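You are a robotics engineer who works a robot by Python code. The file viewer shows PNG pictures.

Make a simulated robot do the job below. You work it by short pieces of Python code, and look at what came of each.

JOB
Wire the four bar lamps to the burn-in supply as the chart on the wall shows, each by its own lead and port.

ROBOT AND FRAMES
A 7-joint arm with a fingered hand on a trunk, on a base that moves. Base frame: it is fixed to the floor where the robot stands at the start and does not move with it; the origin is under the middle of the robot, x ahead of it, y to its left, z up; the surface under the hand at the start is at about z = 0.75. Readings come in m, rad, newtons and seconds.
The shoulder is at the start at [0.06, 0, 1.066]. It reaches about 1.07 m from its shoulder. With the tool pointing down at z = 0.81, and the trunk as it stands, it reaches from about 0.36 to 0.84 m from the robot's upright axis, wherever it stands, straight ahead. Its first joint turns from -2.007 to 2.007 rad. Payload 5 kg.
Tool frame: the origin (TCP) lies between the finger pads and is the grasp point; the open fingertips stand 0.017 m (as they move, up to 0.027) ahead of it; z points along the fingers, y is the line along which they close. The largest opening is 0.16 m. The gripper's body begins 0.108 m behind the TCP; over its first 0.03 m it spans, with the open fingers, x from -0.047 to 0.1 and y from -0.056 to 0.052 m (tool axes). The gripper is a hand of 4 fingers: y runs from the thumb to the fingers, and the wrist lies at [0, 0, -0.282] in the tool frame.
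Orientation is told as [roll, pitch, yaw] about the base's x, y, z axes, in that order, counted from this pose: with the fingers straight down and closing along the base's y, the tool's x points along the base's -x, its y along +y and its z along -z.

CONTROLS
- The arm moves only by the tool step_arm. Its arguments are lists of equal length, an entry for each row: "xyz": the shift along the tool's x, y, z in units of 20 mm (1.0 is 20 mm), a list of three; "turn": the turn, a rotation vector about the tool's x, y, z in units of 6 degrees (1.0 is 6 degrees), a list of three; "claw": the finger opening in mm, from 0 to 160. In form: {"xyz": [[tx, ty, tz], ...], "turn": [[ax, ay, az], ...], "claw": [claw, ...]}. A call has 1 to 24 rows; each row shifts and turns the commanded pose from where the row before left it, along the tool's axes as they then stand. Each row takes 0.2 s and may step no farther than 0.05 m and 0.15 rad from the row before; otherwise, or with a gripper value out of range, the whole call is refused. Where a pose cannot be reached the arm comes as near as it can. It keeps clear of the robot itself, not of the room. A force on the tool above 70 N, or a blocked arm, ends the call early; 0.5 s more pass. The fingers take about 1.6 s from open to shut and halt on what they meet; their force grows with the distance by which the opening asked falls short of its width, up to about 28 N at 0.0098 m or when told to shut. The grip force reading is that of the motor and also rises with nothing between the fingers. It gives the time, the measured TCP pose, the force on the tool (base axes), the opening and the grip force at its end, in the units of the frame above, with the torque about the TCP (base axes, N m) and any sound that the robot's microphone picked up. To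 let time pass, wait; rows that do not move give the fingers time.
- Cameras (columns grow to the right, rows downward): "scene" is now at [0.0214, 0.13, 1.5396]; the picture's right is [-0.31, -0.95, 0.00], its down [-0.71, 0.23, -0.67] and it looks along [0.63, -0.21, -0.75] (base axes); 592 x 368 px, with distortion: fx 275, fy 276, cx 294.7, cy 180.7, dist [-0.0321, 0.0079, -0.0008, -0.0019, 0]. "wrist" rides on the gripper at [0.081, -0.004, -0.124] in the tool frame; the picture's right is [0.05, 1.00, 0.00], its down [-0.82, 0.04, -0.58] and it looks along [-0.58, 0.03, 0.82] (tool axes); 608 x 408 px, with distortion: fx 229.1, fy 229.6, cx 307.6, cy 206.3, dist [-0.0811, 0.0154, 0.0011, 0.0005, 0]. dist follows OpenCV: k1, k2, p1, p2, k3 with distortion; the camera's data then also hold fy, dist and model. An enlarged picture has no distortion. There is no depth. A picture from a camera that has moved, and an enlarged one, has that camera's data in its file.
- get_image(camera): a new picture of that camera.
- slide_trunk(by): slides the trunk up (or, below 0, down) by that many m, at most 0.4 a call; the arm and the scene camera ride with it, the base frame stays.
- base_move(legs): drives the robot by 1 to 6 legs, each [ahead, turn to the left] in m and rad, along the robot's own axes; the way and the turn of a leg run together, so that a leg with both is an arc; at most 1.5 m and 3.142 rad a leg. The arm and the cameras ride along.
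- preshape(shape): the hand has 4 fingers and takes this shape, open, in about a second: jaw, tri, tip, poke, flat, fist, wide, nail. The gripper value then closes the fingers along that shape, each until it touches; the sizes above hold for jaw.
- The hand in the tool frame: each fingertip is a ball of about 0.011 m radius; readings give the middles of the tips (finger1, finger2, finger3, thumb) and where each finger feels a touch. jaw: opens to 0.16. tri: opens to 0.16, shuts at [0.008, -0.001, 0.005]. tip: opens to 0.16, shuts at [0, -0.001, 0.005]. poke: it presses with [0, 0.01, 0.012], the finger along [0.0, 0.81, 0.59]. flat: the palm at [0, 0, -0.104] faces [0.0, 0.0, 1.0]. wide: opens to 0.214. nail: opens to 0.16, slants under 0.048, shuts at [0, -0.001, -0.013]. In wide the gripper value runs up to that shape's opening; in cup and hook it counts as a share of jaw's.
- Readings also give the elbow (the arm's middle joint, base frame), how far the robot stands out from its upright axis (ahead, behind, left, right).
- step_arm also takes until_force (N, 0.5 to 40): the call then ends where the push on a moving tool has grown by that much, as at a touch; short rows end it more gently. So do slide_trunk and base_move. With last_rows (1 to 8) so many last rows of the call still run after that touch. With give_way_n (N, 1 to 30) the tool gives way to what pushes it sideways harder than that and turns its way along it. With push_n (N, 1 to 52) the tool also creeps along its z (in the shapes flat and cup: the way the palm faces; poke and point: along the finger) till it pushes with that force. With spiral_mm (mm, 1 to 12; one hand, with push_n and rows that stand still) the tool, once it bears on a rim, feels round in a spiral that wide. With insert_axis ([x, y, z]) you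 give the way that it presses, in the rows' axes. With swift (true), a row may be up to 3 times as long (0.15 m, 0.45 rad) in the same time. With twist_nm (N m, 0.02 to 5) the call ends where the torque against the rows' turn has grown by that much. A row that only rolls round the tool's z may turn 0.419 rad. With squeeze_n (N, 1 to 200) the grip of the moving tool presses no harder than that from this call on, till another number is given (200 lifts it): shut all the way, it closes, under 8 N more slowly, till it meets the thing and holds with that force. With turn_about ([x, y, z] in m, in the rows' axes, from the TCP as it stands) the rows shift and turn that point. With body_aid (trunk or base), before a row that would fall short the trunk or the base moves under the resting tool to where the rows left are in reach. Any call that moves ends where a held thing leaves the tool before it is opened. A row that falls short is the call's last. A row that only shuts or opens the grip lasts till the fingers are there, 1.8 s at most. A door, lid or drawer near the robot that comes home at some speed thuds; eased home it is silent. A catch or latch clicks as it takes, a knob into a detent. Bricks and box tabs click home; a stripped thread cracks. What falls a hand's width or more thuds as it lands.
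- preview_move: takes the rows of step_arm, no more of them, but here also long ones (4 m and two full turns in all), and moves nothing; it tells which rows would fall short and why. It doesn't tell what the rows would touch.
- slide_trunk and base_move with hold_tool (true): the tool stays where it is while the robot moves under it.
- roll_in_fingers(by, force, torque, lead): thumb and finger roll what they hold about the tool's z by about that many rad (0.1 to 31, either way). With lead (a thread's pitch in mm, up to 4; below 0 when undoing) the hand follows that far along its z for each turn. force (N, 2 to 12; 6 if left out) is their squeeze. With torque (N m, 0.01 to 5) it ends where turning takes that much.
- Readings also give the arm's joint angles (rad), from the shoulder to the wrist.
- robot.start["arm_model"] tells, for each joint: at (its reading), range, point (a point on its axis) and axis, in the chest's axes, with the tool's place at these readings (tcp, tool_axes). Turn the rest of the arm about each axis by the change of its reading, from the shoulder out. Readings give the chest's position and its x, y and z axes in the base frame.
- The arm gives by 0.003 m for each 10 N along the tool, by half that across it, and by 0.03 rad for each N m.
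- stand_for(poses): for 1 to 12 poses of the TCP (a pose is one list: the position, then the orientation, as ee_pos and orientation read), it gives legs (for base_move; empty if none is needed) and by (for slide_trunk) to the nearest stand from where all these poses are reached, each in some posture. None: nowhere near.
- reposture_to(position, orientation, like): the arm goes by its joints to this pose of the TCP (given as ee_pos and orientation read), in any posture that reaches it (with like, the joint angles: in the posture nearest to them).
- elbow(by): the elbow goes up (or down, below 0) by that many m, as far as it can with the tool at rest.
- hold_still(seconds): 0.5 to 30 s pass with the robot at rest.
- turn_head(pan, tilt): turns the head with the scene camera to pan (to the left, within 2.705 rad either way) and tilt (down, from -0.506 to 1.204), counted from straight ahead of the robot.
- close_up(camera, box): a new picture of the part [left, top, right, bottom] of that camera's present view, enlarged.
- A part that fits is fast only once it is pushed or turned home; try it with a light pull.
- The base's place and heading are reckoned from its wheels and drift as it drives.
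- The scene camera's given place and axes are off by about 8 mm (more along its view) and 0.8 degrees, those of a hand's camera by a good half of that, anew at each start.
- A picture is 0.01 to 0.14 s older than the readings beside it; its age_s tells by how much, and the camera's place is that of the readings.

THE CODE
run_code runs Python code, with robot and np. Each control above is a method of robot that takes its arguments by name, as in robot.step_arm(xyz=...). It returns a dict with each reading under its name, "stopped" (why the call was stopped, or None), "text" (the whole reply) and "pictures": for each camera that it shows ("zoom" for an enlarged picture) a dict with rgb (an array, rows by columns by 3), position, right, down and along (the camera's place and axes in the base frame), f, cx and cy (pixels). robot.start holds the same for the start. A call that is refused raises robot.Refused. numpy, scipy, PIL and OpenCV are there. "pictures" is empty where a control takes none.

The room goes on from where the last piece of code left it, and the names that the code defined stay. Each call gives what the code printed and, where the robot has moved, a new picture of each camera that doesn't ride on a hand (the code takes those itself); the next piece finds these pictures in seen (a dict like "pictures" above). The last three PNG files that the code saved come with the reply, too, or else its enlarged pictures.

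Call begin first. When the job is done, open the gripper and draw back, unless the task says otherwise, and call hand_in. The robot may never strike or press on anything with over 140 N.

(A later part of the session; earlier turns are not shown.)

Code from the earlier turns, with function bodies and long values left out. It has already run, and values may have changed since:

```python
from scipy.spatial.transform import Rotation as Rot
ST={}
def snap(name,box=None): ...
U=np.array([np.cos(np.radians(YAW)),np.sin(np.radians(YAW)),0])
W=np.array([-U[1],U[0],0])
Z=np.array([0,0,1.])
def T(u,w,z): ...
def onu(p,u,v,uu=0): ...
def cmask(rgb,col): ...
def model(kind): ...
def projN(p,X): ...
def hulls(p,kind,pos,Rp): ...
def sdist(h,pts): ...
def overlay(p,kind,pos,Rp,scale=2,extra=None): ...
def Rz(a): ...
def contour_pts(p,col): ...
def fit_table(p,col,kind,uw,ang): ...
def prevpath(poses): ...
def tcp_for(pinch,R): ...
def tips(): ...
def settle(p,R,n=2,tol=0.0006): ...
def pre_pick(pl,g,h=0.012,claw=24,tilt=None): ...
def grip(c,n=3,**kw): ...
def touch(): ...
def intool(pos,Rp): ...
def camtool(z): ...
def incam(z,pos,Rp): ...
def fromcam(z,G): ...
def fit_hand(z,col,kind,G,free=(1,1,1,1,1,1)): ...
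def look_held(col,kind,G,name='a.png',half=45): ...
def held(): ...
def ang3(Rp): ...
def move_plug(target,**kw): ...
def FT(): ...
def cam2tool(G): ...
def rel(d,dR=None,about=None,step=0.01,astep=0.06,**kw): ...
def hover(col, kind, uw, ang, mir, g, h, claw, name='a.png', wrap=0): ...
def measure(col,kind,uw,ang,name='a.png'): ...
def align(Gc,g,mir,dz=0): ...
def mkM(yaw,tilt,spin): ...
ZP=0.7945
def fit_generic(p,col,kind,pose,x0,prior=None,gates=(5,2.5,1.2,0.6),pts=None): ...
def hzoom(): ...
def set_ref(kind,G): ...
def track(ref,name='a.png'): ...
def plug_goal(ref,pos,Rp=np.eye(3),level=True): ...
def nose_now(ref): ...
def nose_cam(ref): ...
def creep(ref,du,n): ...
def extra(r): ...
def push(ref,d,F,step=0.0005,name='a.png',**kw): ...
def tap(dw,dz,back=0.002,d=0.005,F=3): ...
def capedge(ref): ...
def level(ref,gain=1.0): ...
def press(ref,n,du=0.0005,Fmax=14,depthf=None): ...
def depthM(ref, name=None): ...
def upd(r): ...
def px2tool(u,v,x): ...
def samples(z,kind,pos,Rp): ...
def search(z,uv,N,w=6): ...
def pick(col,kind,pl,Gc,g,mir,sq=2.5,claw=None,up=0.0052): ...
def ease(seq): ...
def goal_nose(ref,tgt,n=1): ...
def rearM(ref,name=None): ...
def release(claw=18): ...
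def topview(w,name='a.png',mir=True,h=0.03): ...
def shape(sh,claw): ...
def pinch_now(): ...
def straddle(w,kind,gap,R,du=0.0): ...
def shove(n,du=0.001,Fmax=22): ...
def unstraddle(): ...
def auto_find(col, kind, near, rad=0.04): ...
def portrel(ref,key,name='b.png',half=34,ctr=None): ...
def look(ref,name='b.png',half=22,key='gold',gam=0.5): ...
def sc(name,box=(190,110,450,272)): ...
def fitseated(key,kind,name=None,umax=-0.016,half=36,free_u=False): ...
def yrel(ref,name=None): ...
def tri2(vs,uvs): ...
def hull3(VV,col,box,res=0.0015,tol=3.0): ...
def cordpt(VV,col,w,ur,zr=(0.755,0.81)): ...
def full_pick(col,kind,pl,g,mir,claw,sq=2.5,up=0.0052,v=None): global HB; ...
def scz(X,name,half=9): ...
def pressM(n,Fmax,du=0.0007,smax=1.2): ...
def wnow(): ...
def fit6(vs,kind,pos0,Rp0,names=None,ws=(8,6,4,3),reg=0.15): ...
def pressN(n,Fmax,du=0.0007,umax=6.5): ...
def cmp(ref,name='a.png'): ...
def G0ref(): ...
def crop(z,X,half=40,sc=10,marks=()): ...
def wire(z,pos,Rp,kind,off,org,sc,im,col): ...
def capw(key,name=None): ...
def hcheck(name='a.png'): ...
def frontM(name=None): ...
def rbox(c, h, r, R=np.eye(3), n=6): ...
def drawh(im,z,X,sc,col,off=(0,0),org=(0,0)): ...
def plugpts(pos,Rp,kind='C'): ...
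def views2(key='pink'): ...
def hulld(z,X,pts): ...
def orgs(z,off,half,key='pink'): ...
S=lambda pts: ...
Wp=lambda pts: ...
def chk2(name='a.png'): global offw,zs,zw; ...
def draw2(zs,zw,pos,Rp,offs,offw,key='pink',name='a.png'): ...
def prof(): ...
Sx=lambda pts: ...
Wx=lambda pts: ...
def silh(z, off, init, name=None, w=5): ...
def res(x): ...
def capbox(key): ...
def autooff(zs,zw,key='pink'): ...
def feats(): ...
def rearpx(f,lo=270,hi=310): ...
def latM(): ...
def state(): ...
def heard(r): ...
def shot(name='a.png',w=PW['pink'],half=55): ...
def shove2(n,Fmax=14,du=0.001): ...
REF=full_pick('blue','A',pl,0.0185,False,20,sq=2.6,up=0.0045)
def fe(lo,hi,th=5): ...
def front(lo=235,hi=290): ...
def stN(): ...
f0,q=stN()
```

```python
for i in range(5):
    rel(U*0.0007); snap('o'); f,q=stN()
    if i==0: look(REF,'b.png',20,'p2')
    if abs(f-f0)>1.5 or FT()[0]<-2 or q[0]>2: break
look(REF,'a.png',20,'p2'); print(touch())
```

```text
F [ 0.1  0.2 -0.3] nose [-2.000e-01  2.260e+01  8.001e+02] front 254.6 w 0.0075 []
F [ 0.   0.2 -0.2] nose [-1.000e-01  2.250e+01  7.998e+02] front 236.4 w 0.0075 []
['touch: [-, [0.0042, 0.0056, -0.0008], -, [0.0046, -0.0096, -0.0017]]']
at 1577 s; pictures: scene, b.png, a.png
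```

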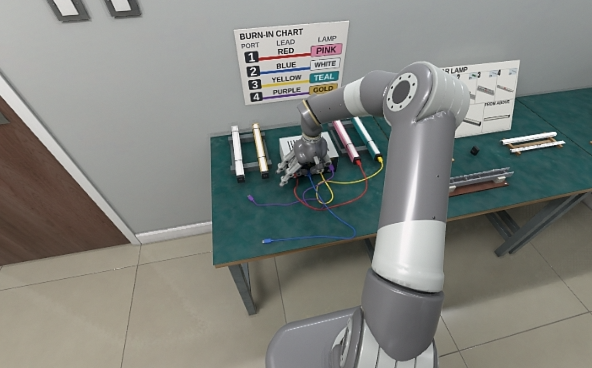

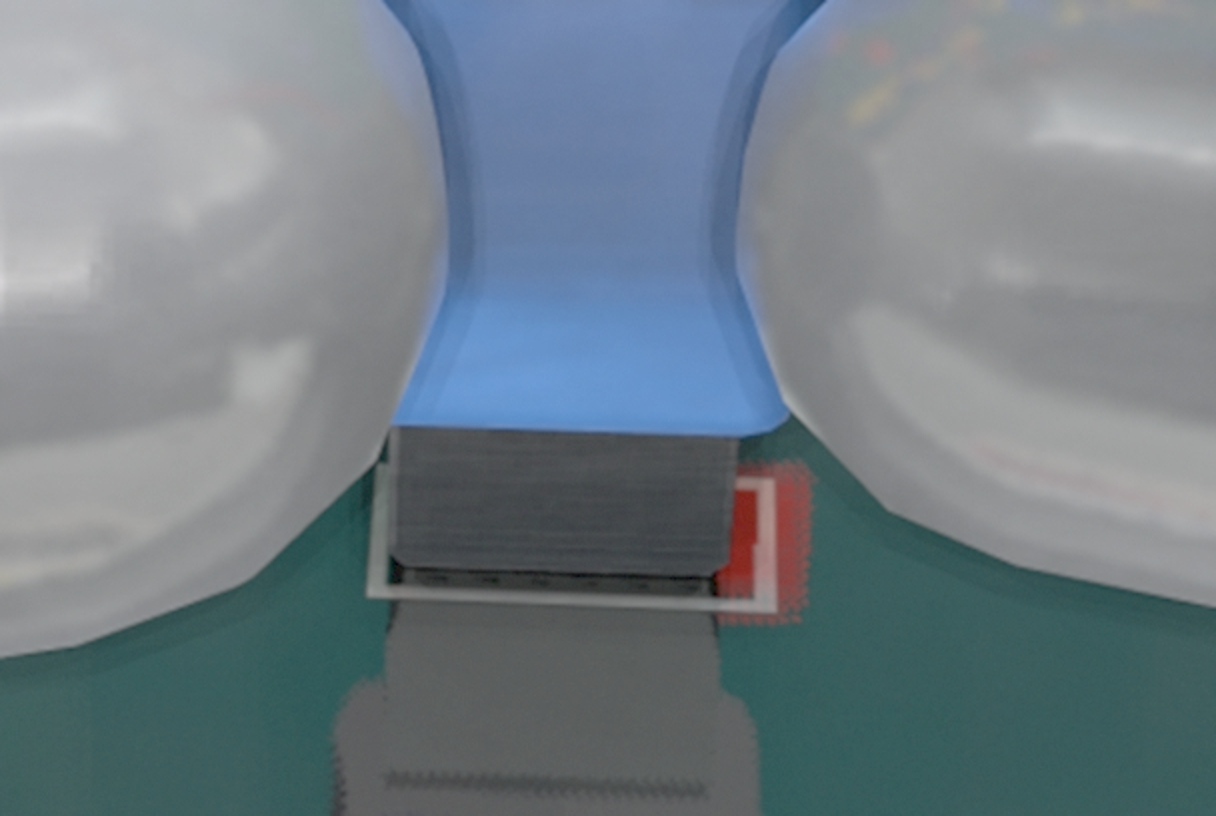

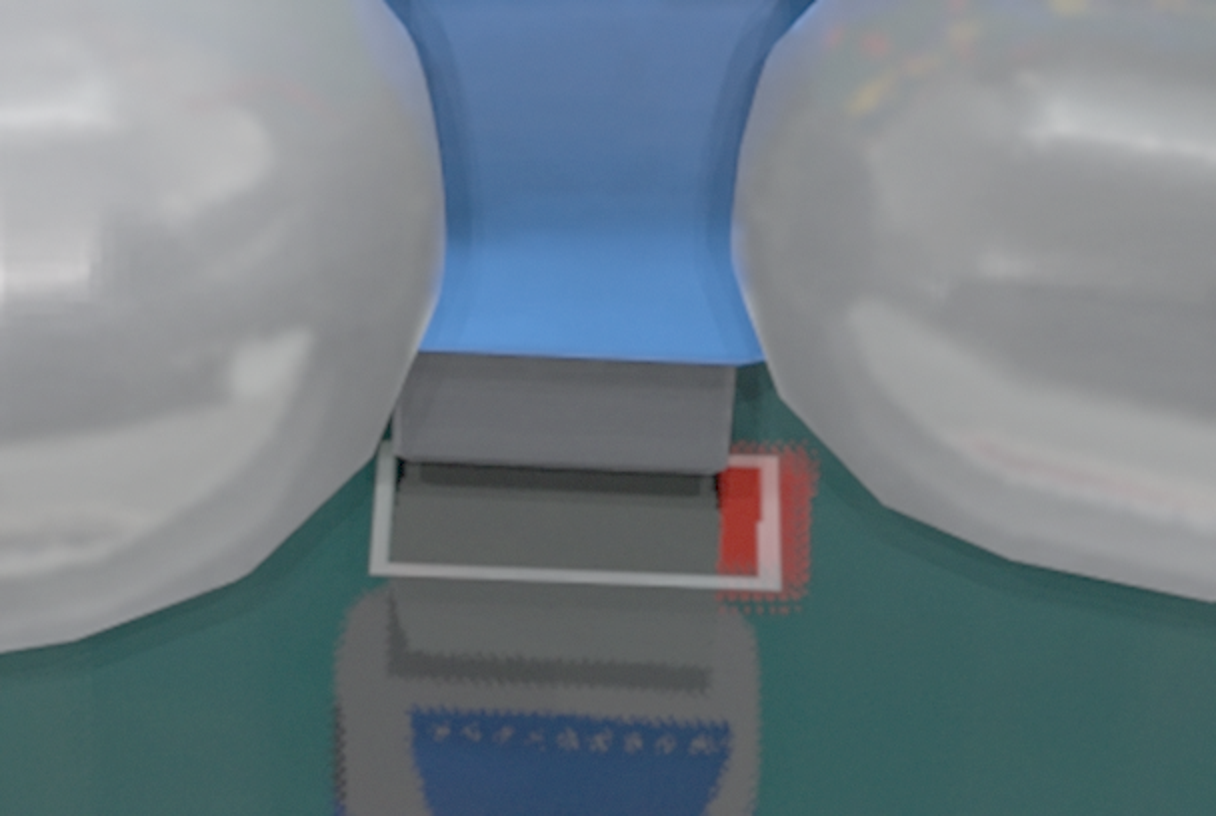

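```python
rel(-U*0.004,step=0.001); ease([5,6]); snap('o'); print(FT(),touch(),ST['r']['grip_width'])
REF['x']=np.array([0,-0.5,-3.5,0,11,0]); track(REF,None); track(REF,'b.png'); cmp(REF,'a.png')
```

```text
[0.  2.9 1. ] ['touch: [-, [0.0037, 0.0062, -0.0017], [-0.033, 0.0748, -0.034], [0.0041, -0.0096, -0.0012]]'] 0.0069
slip [-0.78 -0.12 -3.11  0.82 10.18  0.06] n 104 mad px 0.23 | plug [-0.0124  0.0234  0.7956] [1.1 5.9 0.5]
slip [-0.81 -0.11 -3.09  1.15 10.38  0.05] n 104 mad px 0.24 | plug [-0.0125  0.0234  0.7955] [1.4 6.1 0.6]
[(np.float64(30.1), 6), (np.float64(34.0), 5), (np.float64(92.5), 6), (np.float64(95.6), 7), (np.float64(103.4), 12), (np.float64(111.4), 4), (np.float64(265.0), 5), (np.float64(269.0), 35), (np.float64(307.2), 4), (np.float64(310.4), 17)]
[(np.float64(26.3), 7), (np.float64(83.9), 5), (np.float64(88.2), 5), (np.float64(94.8), 6), (np.float64(104.1), 4), (np.float64(235.2), 27), (np.float64(264.3), 10), (np.float64(273.3), 10), (np.float64(276.4), 10), (np.float64(278.6), 6), (np.float64(290.7), 12), (np.float64(297.0), 4), (np.float64(305.3), 17), (np.float64(308.6), 16), (np.float64(362.2), 4)]
at 1580 s; pictures: scene, b.png, a.png
```

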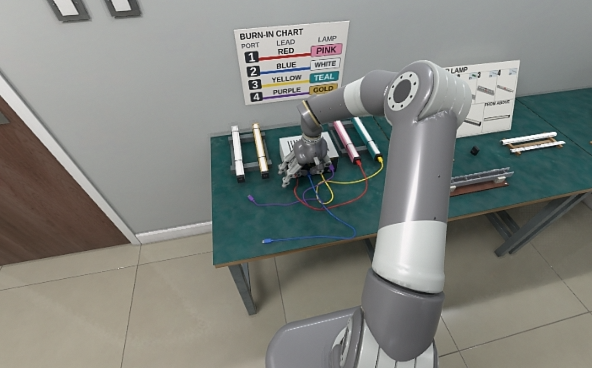

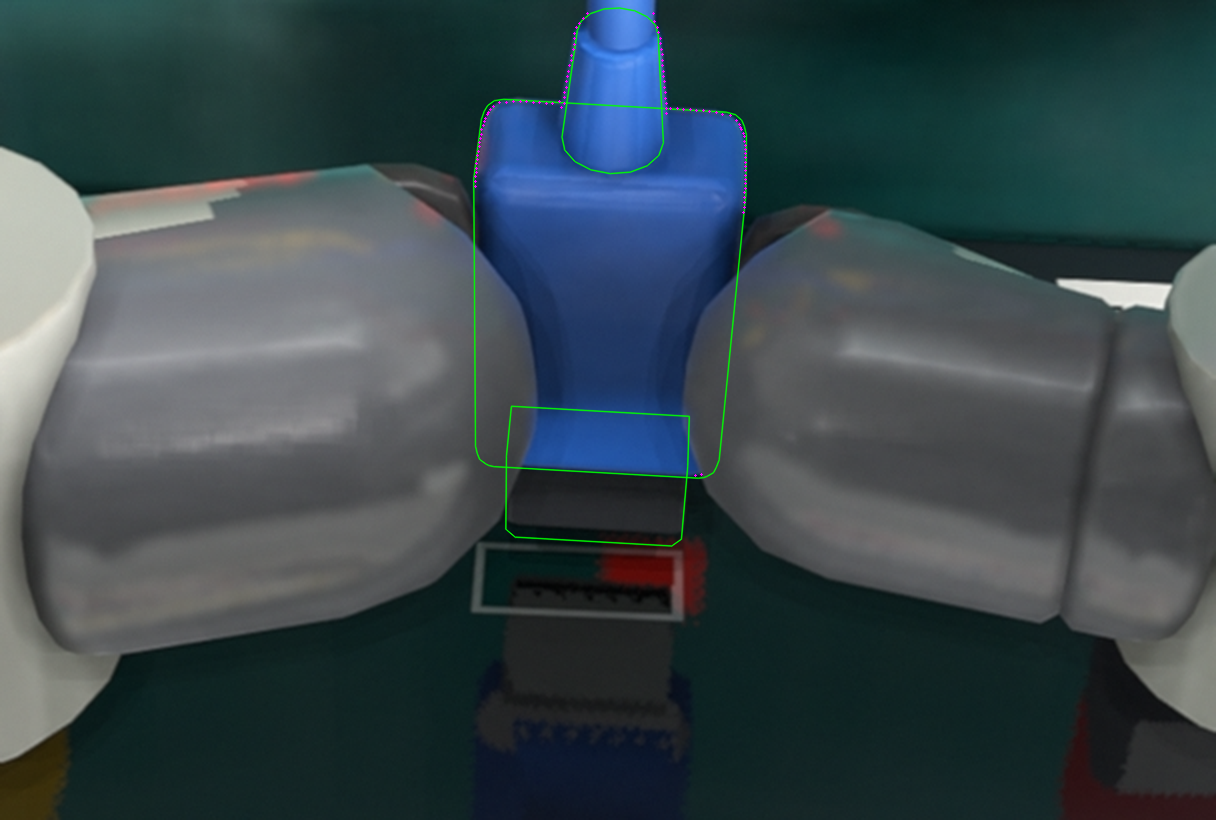

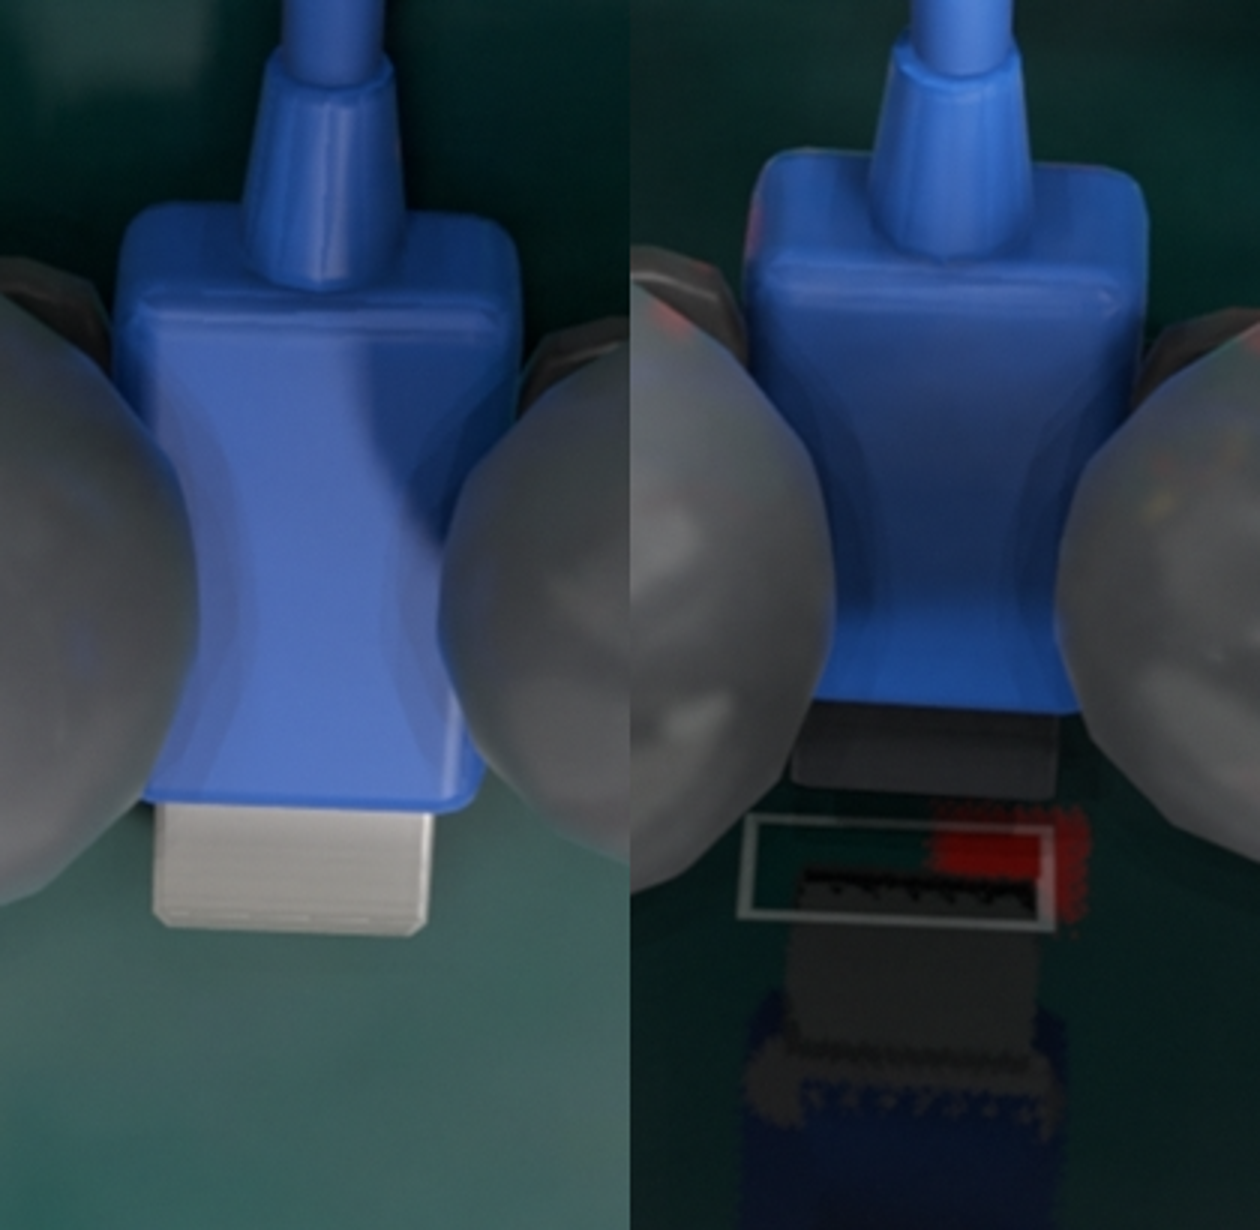

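```python
pin=ST['p'].copy()
rel(-U*0.001,Rot.from_rotvec(-W*np.radians(7.0)).as_matrix(),pin,astep=0.03); ease([7,8]); snap('o'); track(REF,None); print(FT(),touch(),ST['r']['grip_width']); print(nose_now(REF),nose_cam(REF)); print(fe(15,300)); look(REF,'a.png',22,'p2'); scz(T(-0.012,0.02,ZP),'b.png',12)
```

```text
slip [-0.73 -0.02 -3.43 -1.28 10.38 -0.21] n 104 mad px 0.23 | plug [-0.0136  0.0219  0.7951] [-1.2 -0.6 -0.1]
[-0.1  0.   0.2] ['touch: [-, [0.0039, 0.0064, -0.0007], -, [0.0036, -0.0095, -0.0011]]'] 0.0061
[-0.0049138   0.02262265  0.79585298] [-0.00455925  0.0219004   0.79523338]
[(96.7, 5), (233.9, 32), (263.3, 13), (276.9, 5), (285.0, 7), (290.3, 36), (294.2, 34), (298.0, 6)]
at 1584 s; pictures: scene, a.png, b.png
```

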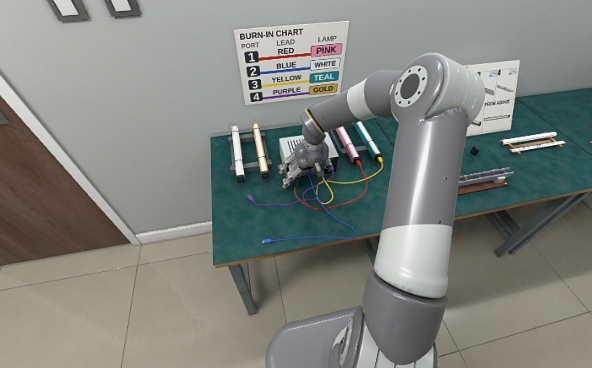

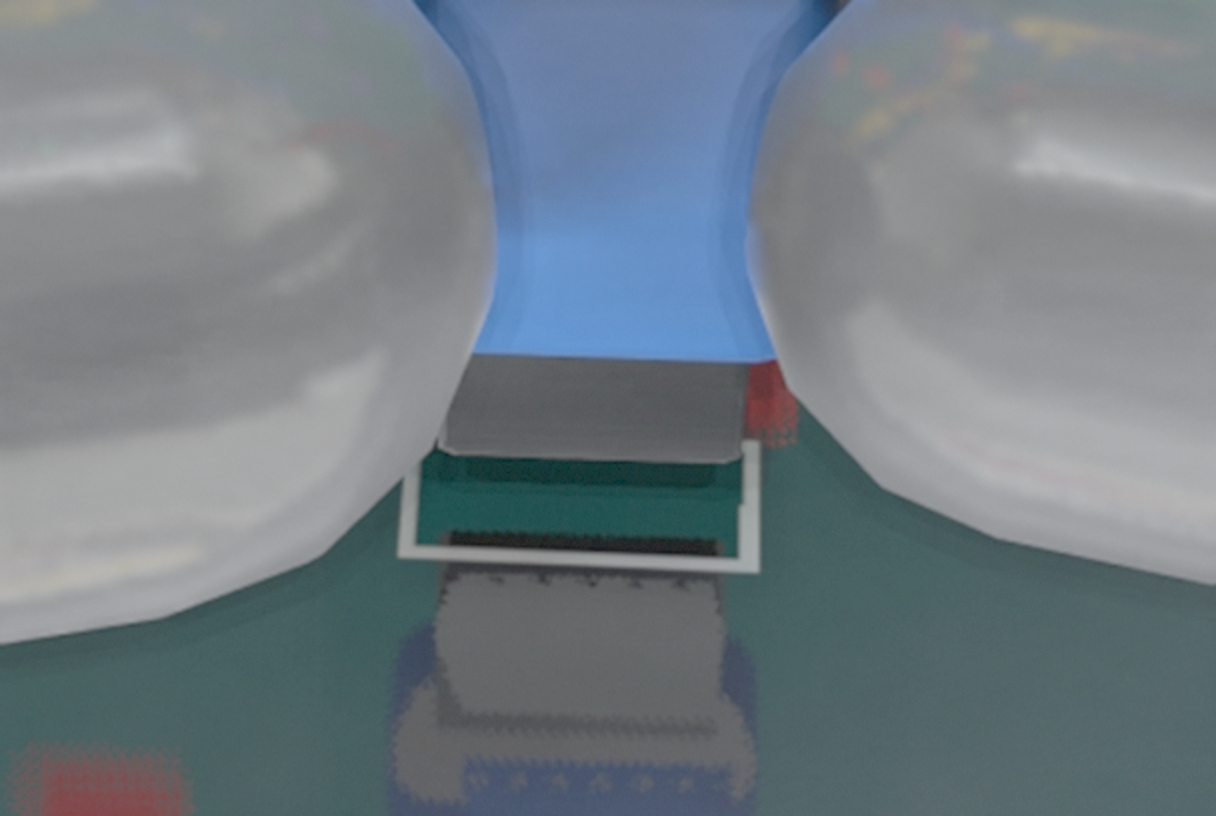

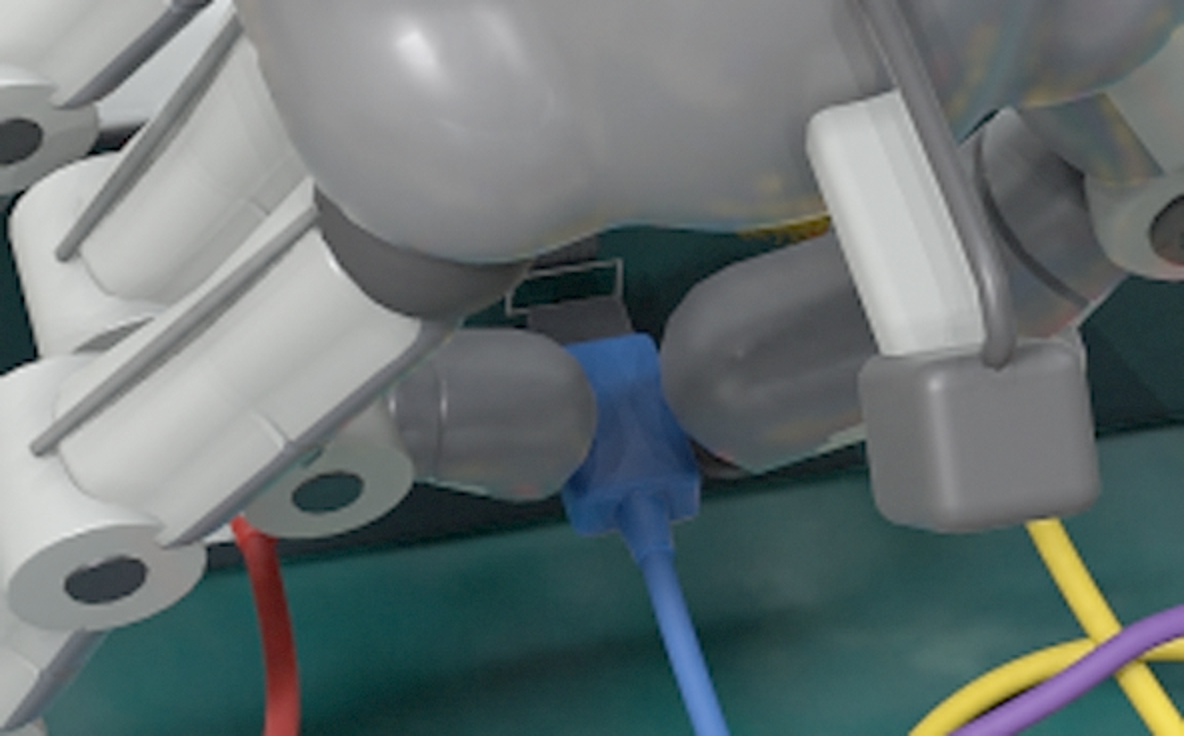

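```python
def front2(): return front(215,262)
def stN():
    q=((nose_now(REF)+nose_cam(REF))*500).round(1); f=front2(); print('F',FT(),'nose',q,'front',f,'w',ST['r']['grip_width'],heard(ST['r'])); return f,q
f0,q=stN(); rel(U*0.0024-W*0.0003+Z*0.0007,step=0.001); snap('o'); stN(); look(REF,'a.png',20,'p2')
```

```text
F [-0.1  0.   0.2] nose [ -4.7  22.3 795.5] front 233.9 w 0.0061 []
F [-1.4  0.9  0.2] nose [ -1.8  21.4 796.4] front 233.9 w 0.0061 []
at 1585 s; pictures: scene, a.png
```

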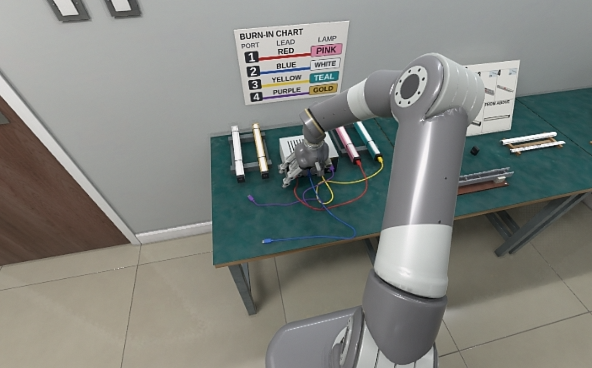

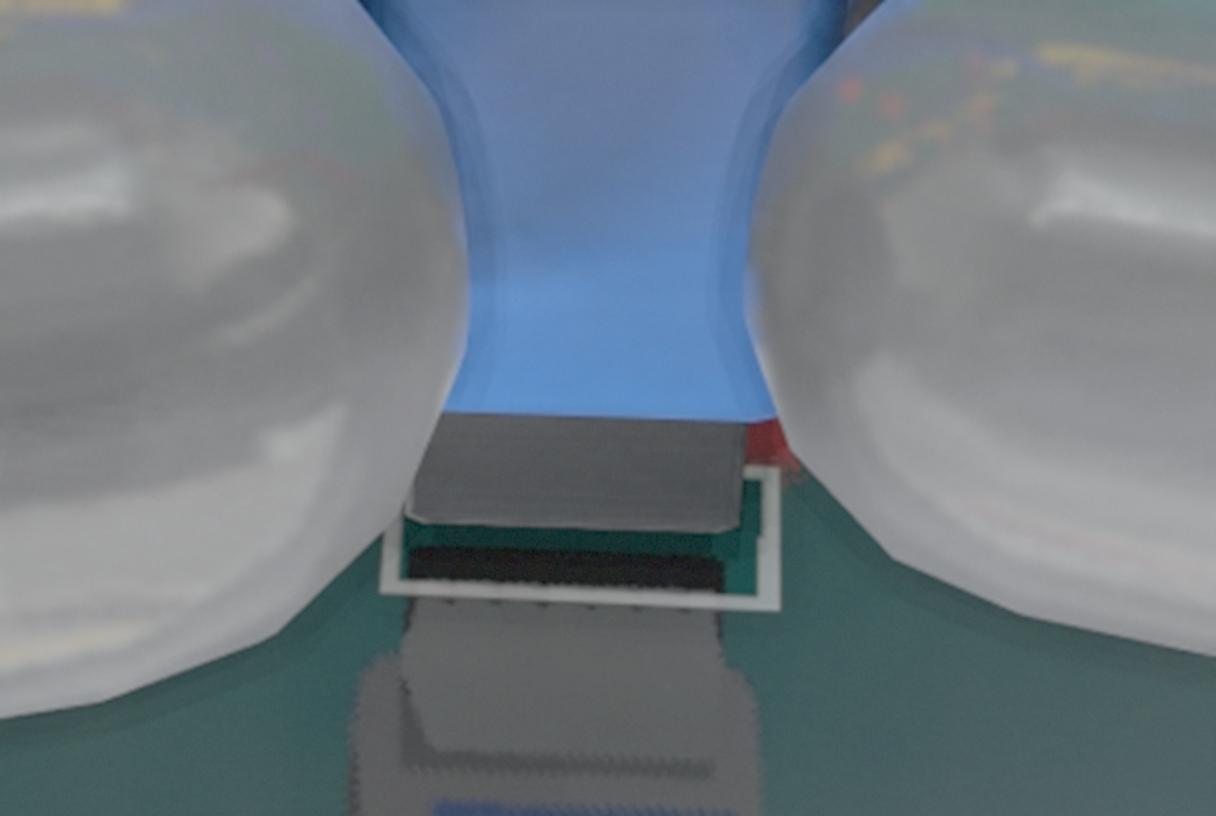

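```python
rel(U*0.001+Z*0.0003+W*0.0001); snap('o'); stN(); look(REF,'b.png',20,'p2')
for i in range(4):
    rel(U*0.0007); snap('o'); f,q=stN()
    if abs(f-f0)>1.5 or FT()[0]<-7 or q[0]>1.5: break
look(REF,'a.png',20,'p2'); print(touch())
```

```text
F [-2.1  1.4  0.5] nose [2.000e-01 2.180e+01 7.956e+02] front 233.9 w 0.0061 []
F [-2.   1.6  0.3] nose [2.000e-01 2.180e+01 7.956e+02] front 233.9 w 0.0061 []
F [-1.6  1.1  0.4] nose [2.000e-01 2.150e+01 7.964e+02] front 231.7 w 0.0061 []
['touch: [-, [0.0039, 0.0076, -0.0009], [-0.0341, 0.0753, -0.0296], [0.0033, -0.0098, -0.0014]]']
at 1588 s; pictures: scene, b.png, a.png
```

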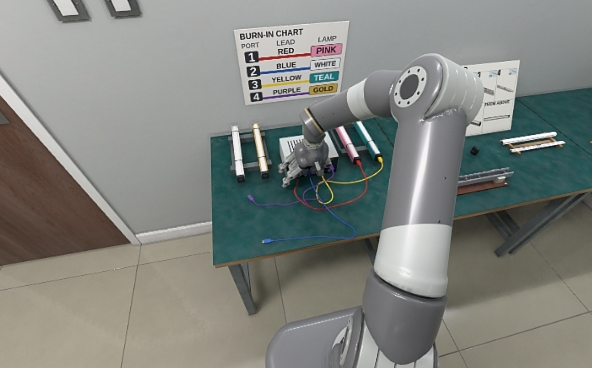

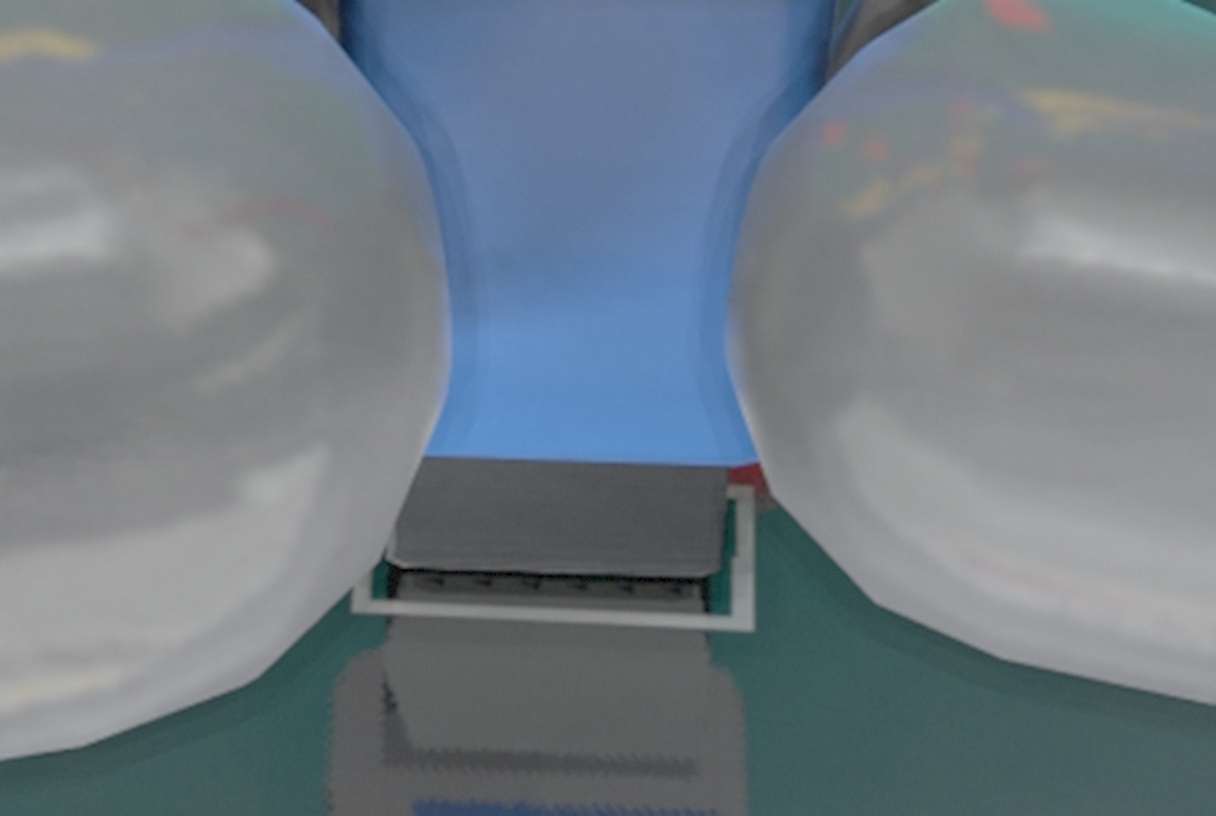

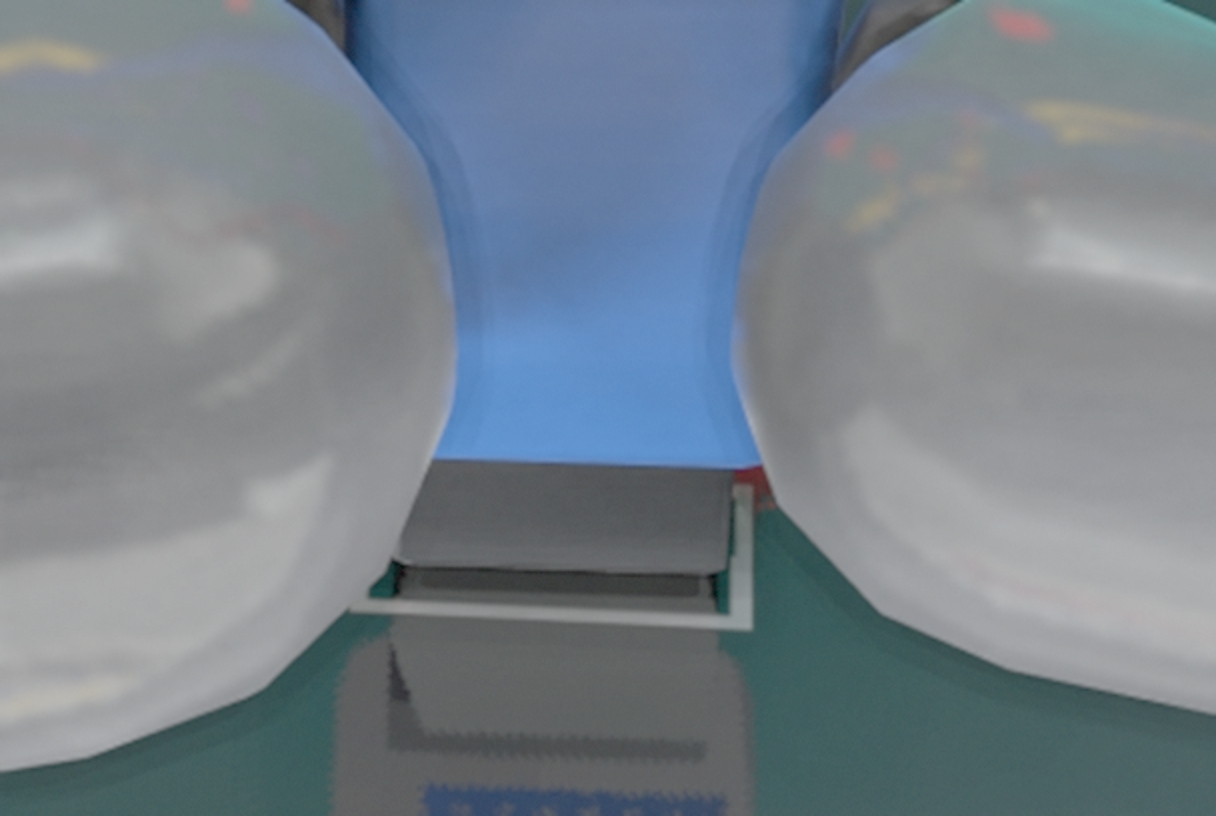

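```python
rel(Z*0.0008); snap('o'); stN(); look(REF,'b.png',20,'p2'); rel(Z*0.0007); snap('o'); stN(); look(REF,'a.png',20,'p2')
```

```text
F [-2.   1.5  0.5] nose [2.000e-01 2.150e+01 7.964e+02] front 231.8 w 0.0061 []
F [-1.6  2.5 -0.1] nose [  0.8  22.6 797.5] front 229.1 w 0.0061 []
at 1590 s; pictures: scene, b.png, a.png
```

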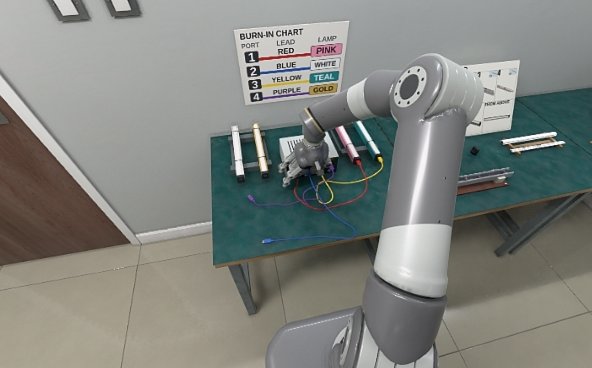

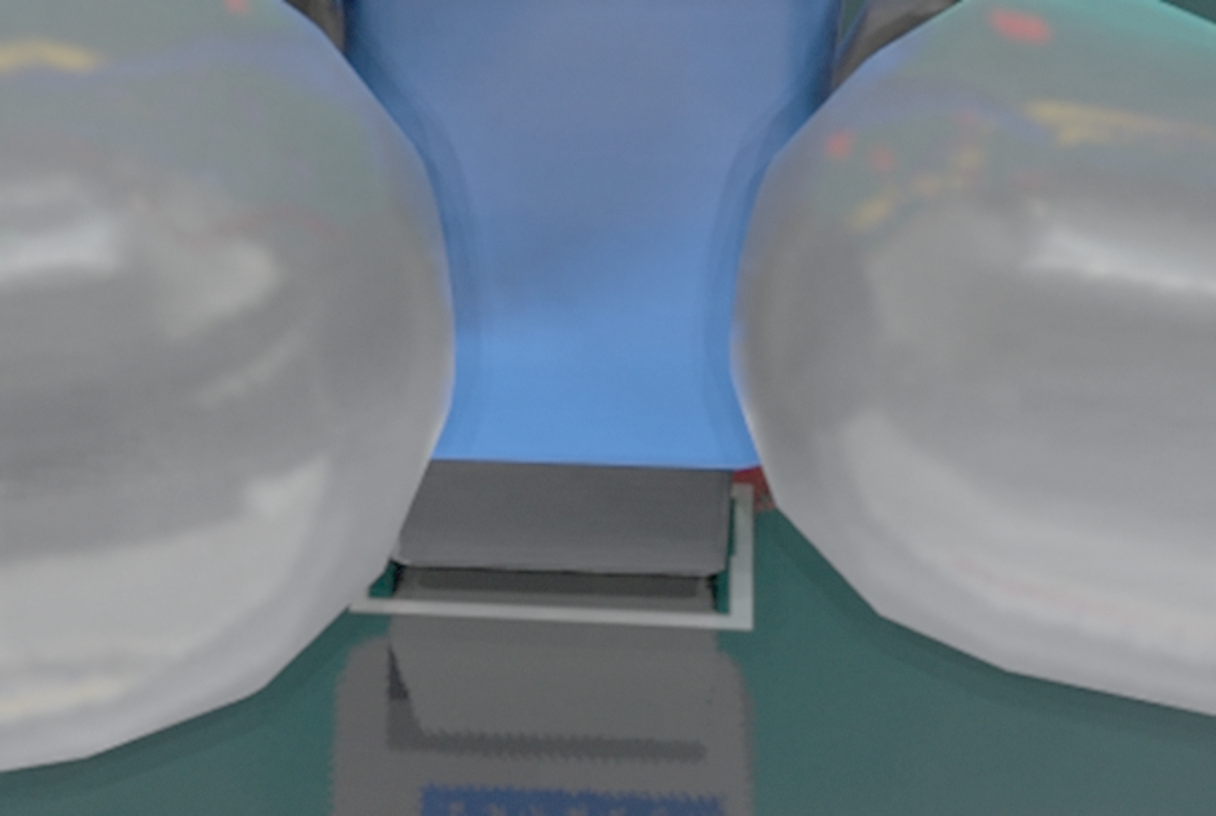

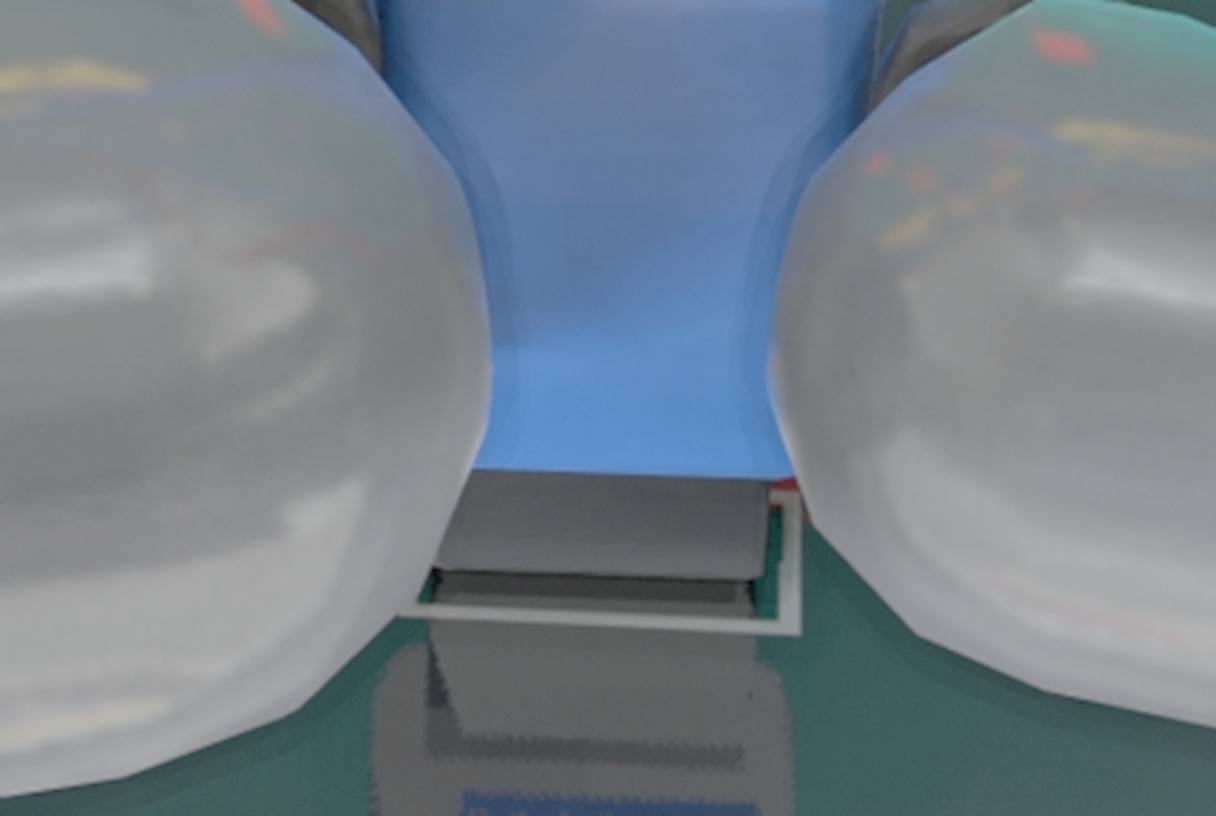

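```python
rel(U*0.0008-Z*0.0002); snap('o'); stN(); look(REF,'b.png',20,'p2')
rel(U*0.0007-Z*0.0002); snap('o'); stN(); look(REF,'a.png',20,'p2'); print(touch())
```

```text
F [-2.2  1.8 -0.5] nose [4.000e-01 2.300e+01 7.982e+02] front 225.9 w 0.0061 []
F [-3.2  2.4  0.4] nose [  1.3  22.2 797.6] front 225.8 w 0.0061 []
['touch: [-, [0.0041, 0.0063, -0.0006], [-0.0325, 0.0756, -0.0286], [0.004, -0.0095, -0.0005]]']
at 1591 s; pictures: scene, b.png, a.png
```

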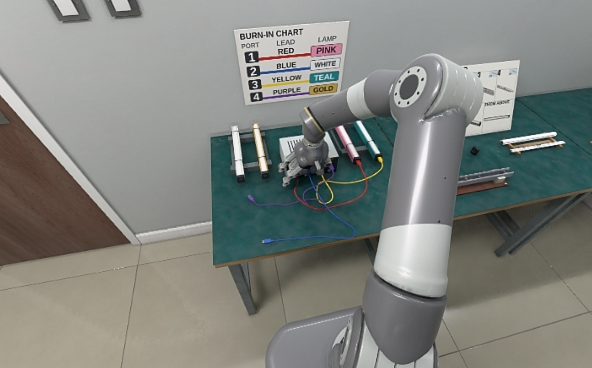

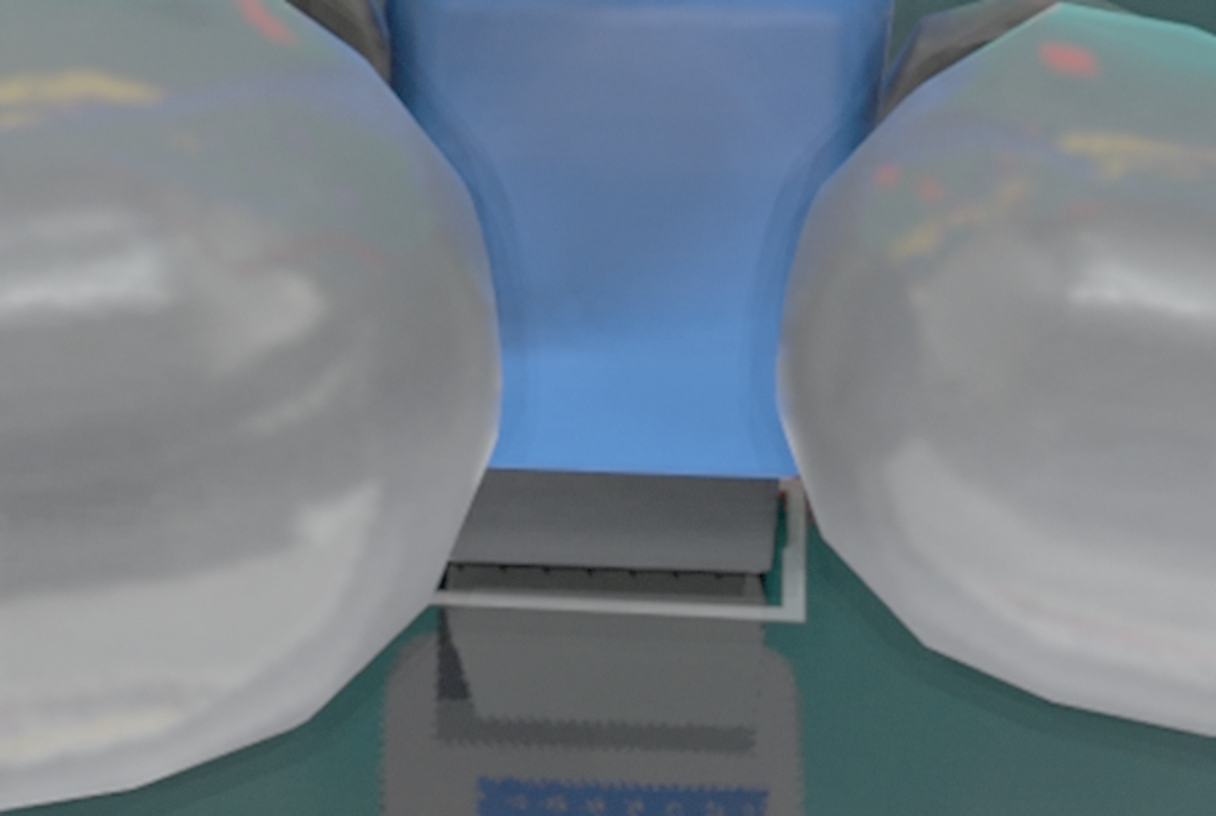

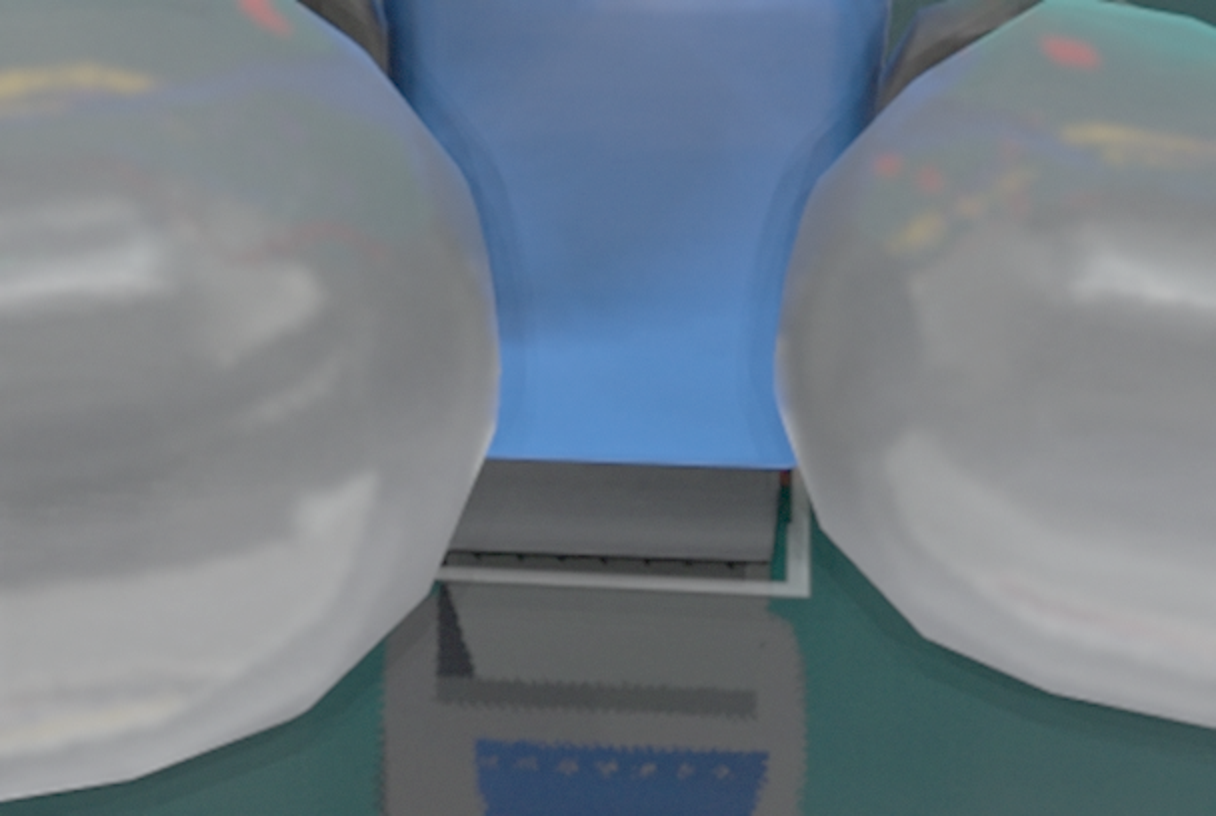

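```python
for du,dz,sq in ((0.0007,-0.0008,8),(0.0007,-0.0007,10),(0.0008,-0.0004,12),(0.0008,0,15)):
    rel(U*du+Z*dz,nmin=2,squeeze_n=sq); snap('o'); print(sq,end=' '); f,q=stN()
    if f<221: break
look(REF,'a.png',24,'p2'); cmp(REF,'b.png'); print(touch())
```

```text
8 F [-3.5  1.5  1.6] nose [  2.2  22.5 796.5] front 227.2 w 0.0062 []
10 F [-4.3  1.6  1.4] nose [  2.3  22.1 796.1] front 229.0 w 0.0063 []
12 F [-3.6  1.4  2.5] nose [  3.3  22.2 796.3] front 231.6 w 0.0062 []
15 F [-6.3  1.3  2.2] nose [  3.5  22.1 796.3] front 231.7 w 0.0061 []
[(np.float64(30.1), 6), (np.float64(34.0), 5), (np.float64(92.5), 6), (np.float64(95.6), 7), (np.float64(103.4), 12), (np.float64(111.4), 4), (np.float64(265.0), 5), (np.float64(269.0), 35), (np.float64(307.2), 4), (np.float64(310.4), 17)]
[(np.float64(25.1), 6), (np.float64(28.3), 6), (np.float64(92.6), 5), (np.float64(96.3), 5), (np.float64(231.6), 28), (np.float64(254.1), 6), (np.float64(257.2), 18), (np.float64(260.6), 15), (np.float64(280.1), 8), (np.float64(285.3), 6), (np.float64(294.3), 9), (np.float64(399.8), 8), (np.float64(406.6), 4)]
['touch: [-, [0.0063, 0.0064, -0.0016], [-0.0311, 0.075, -0.0318], [0.0037, -0.0107, -0.0013]]']
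at 1596 s; pictures: scene, a.png, b.png
```

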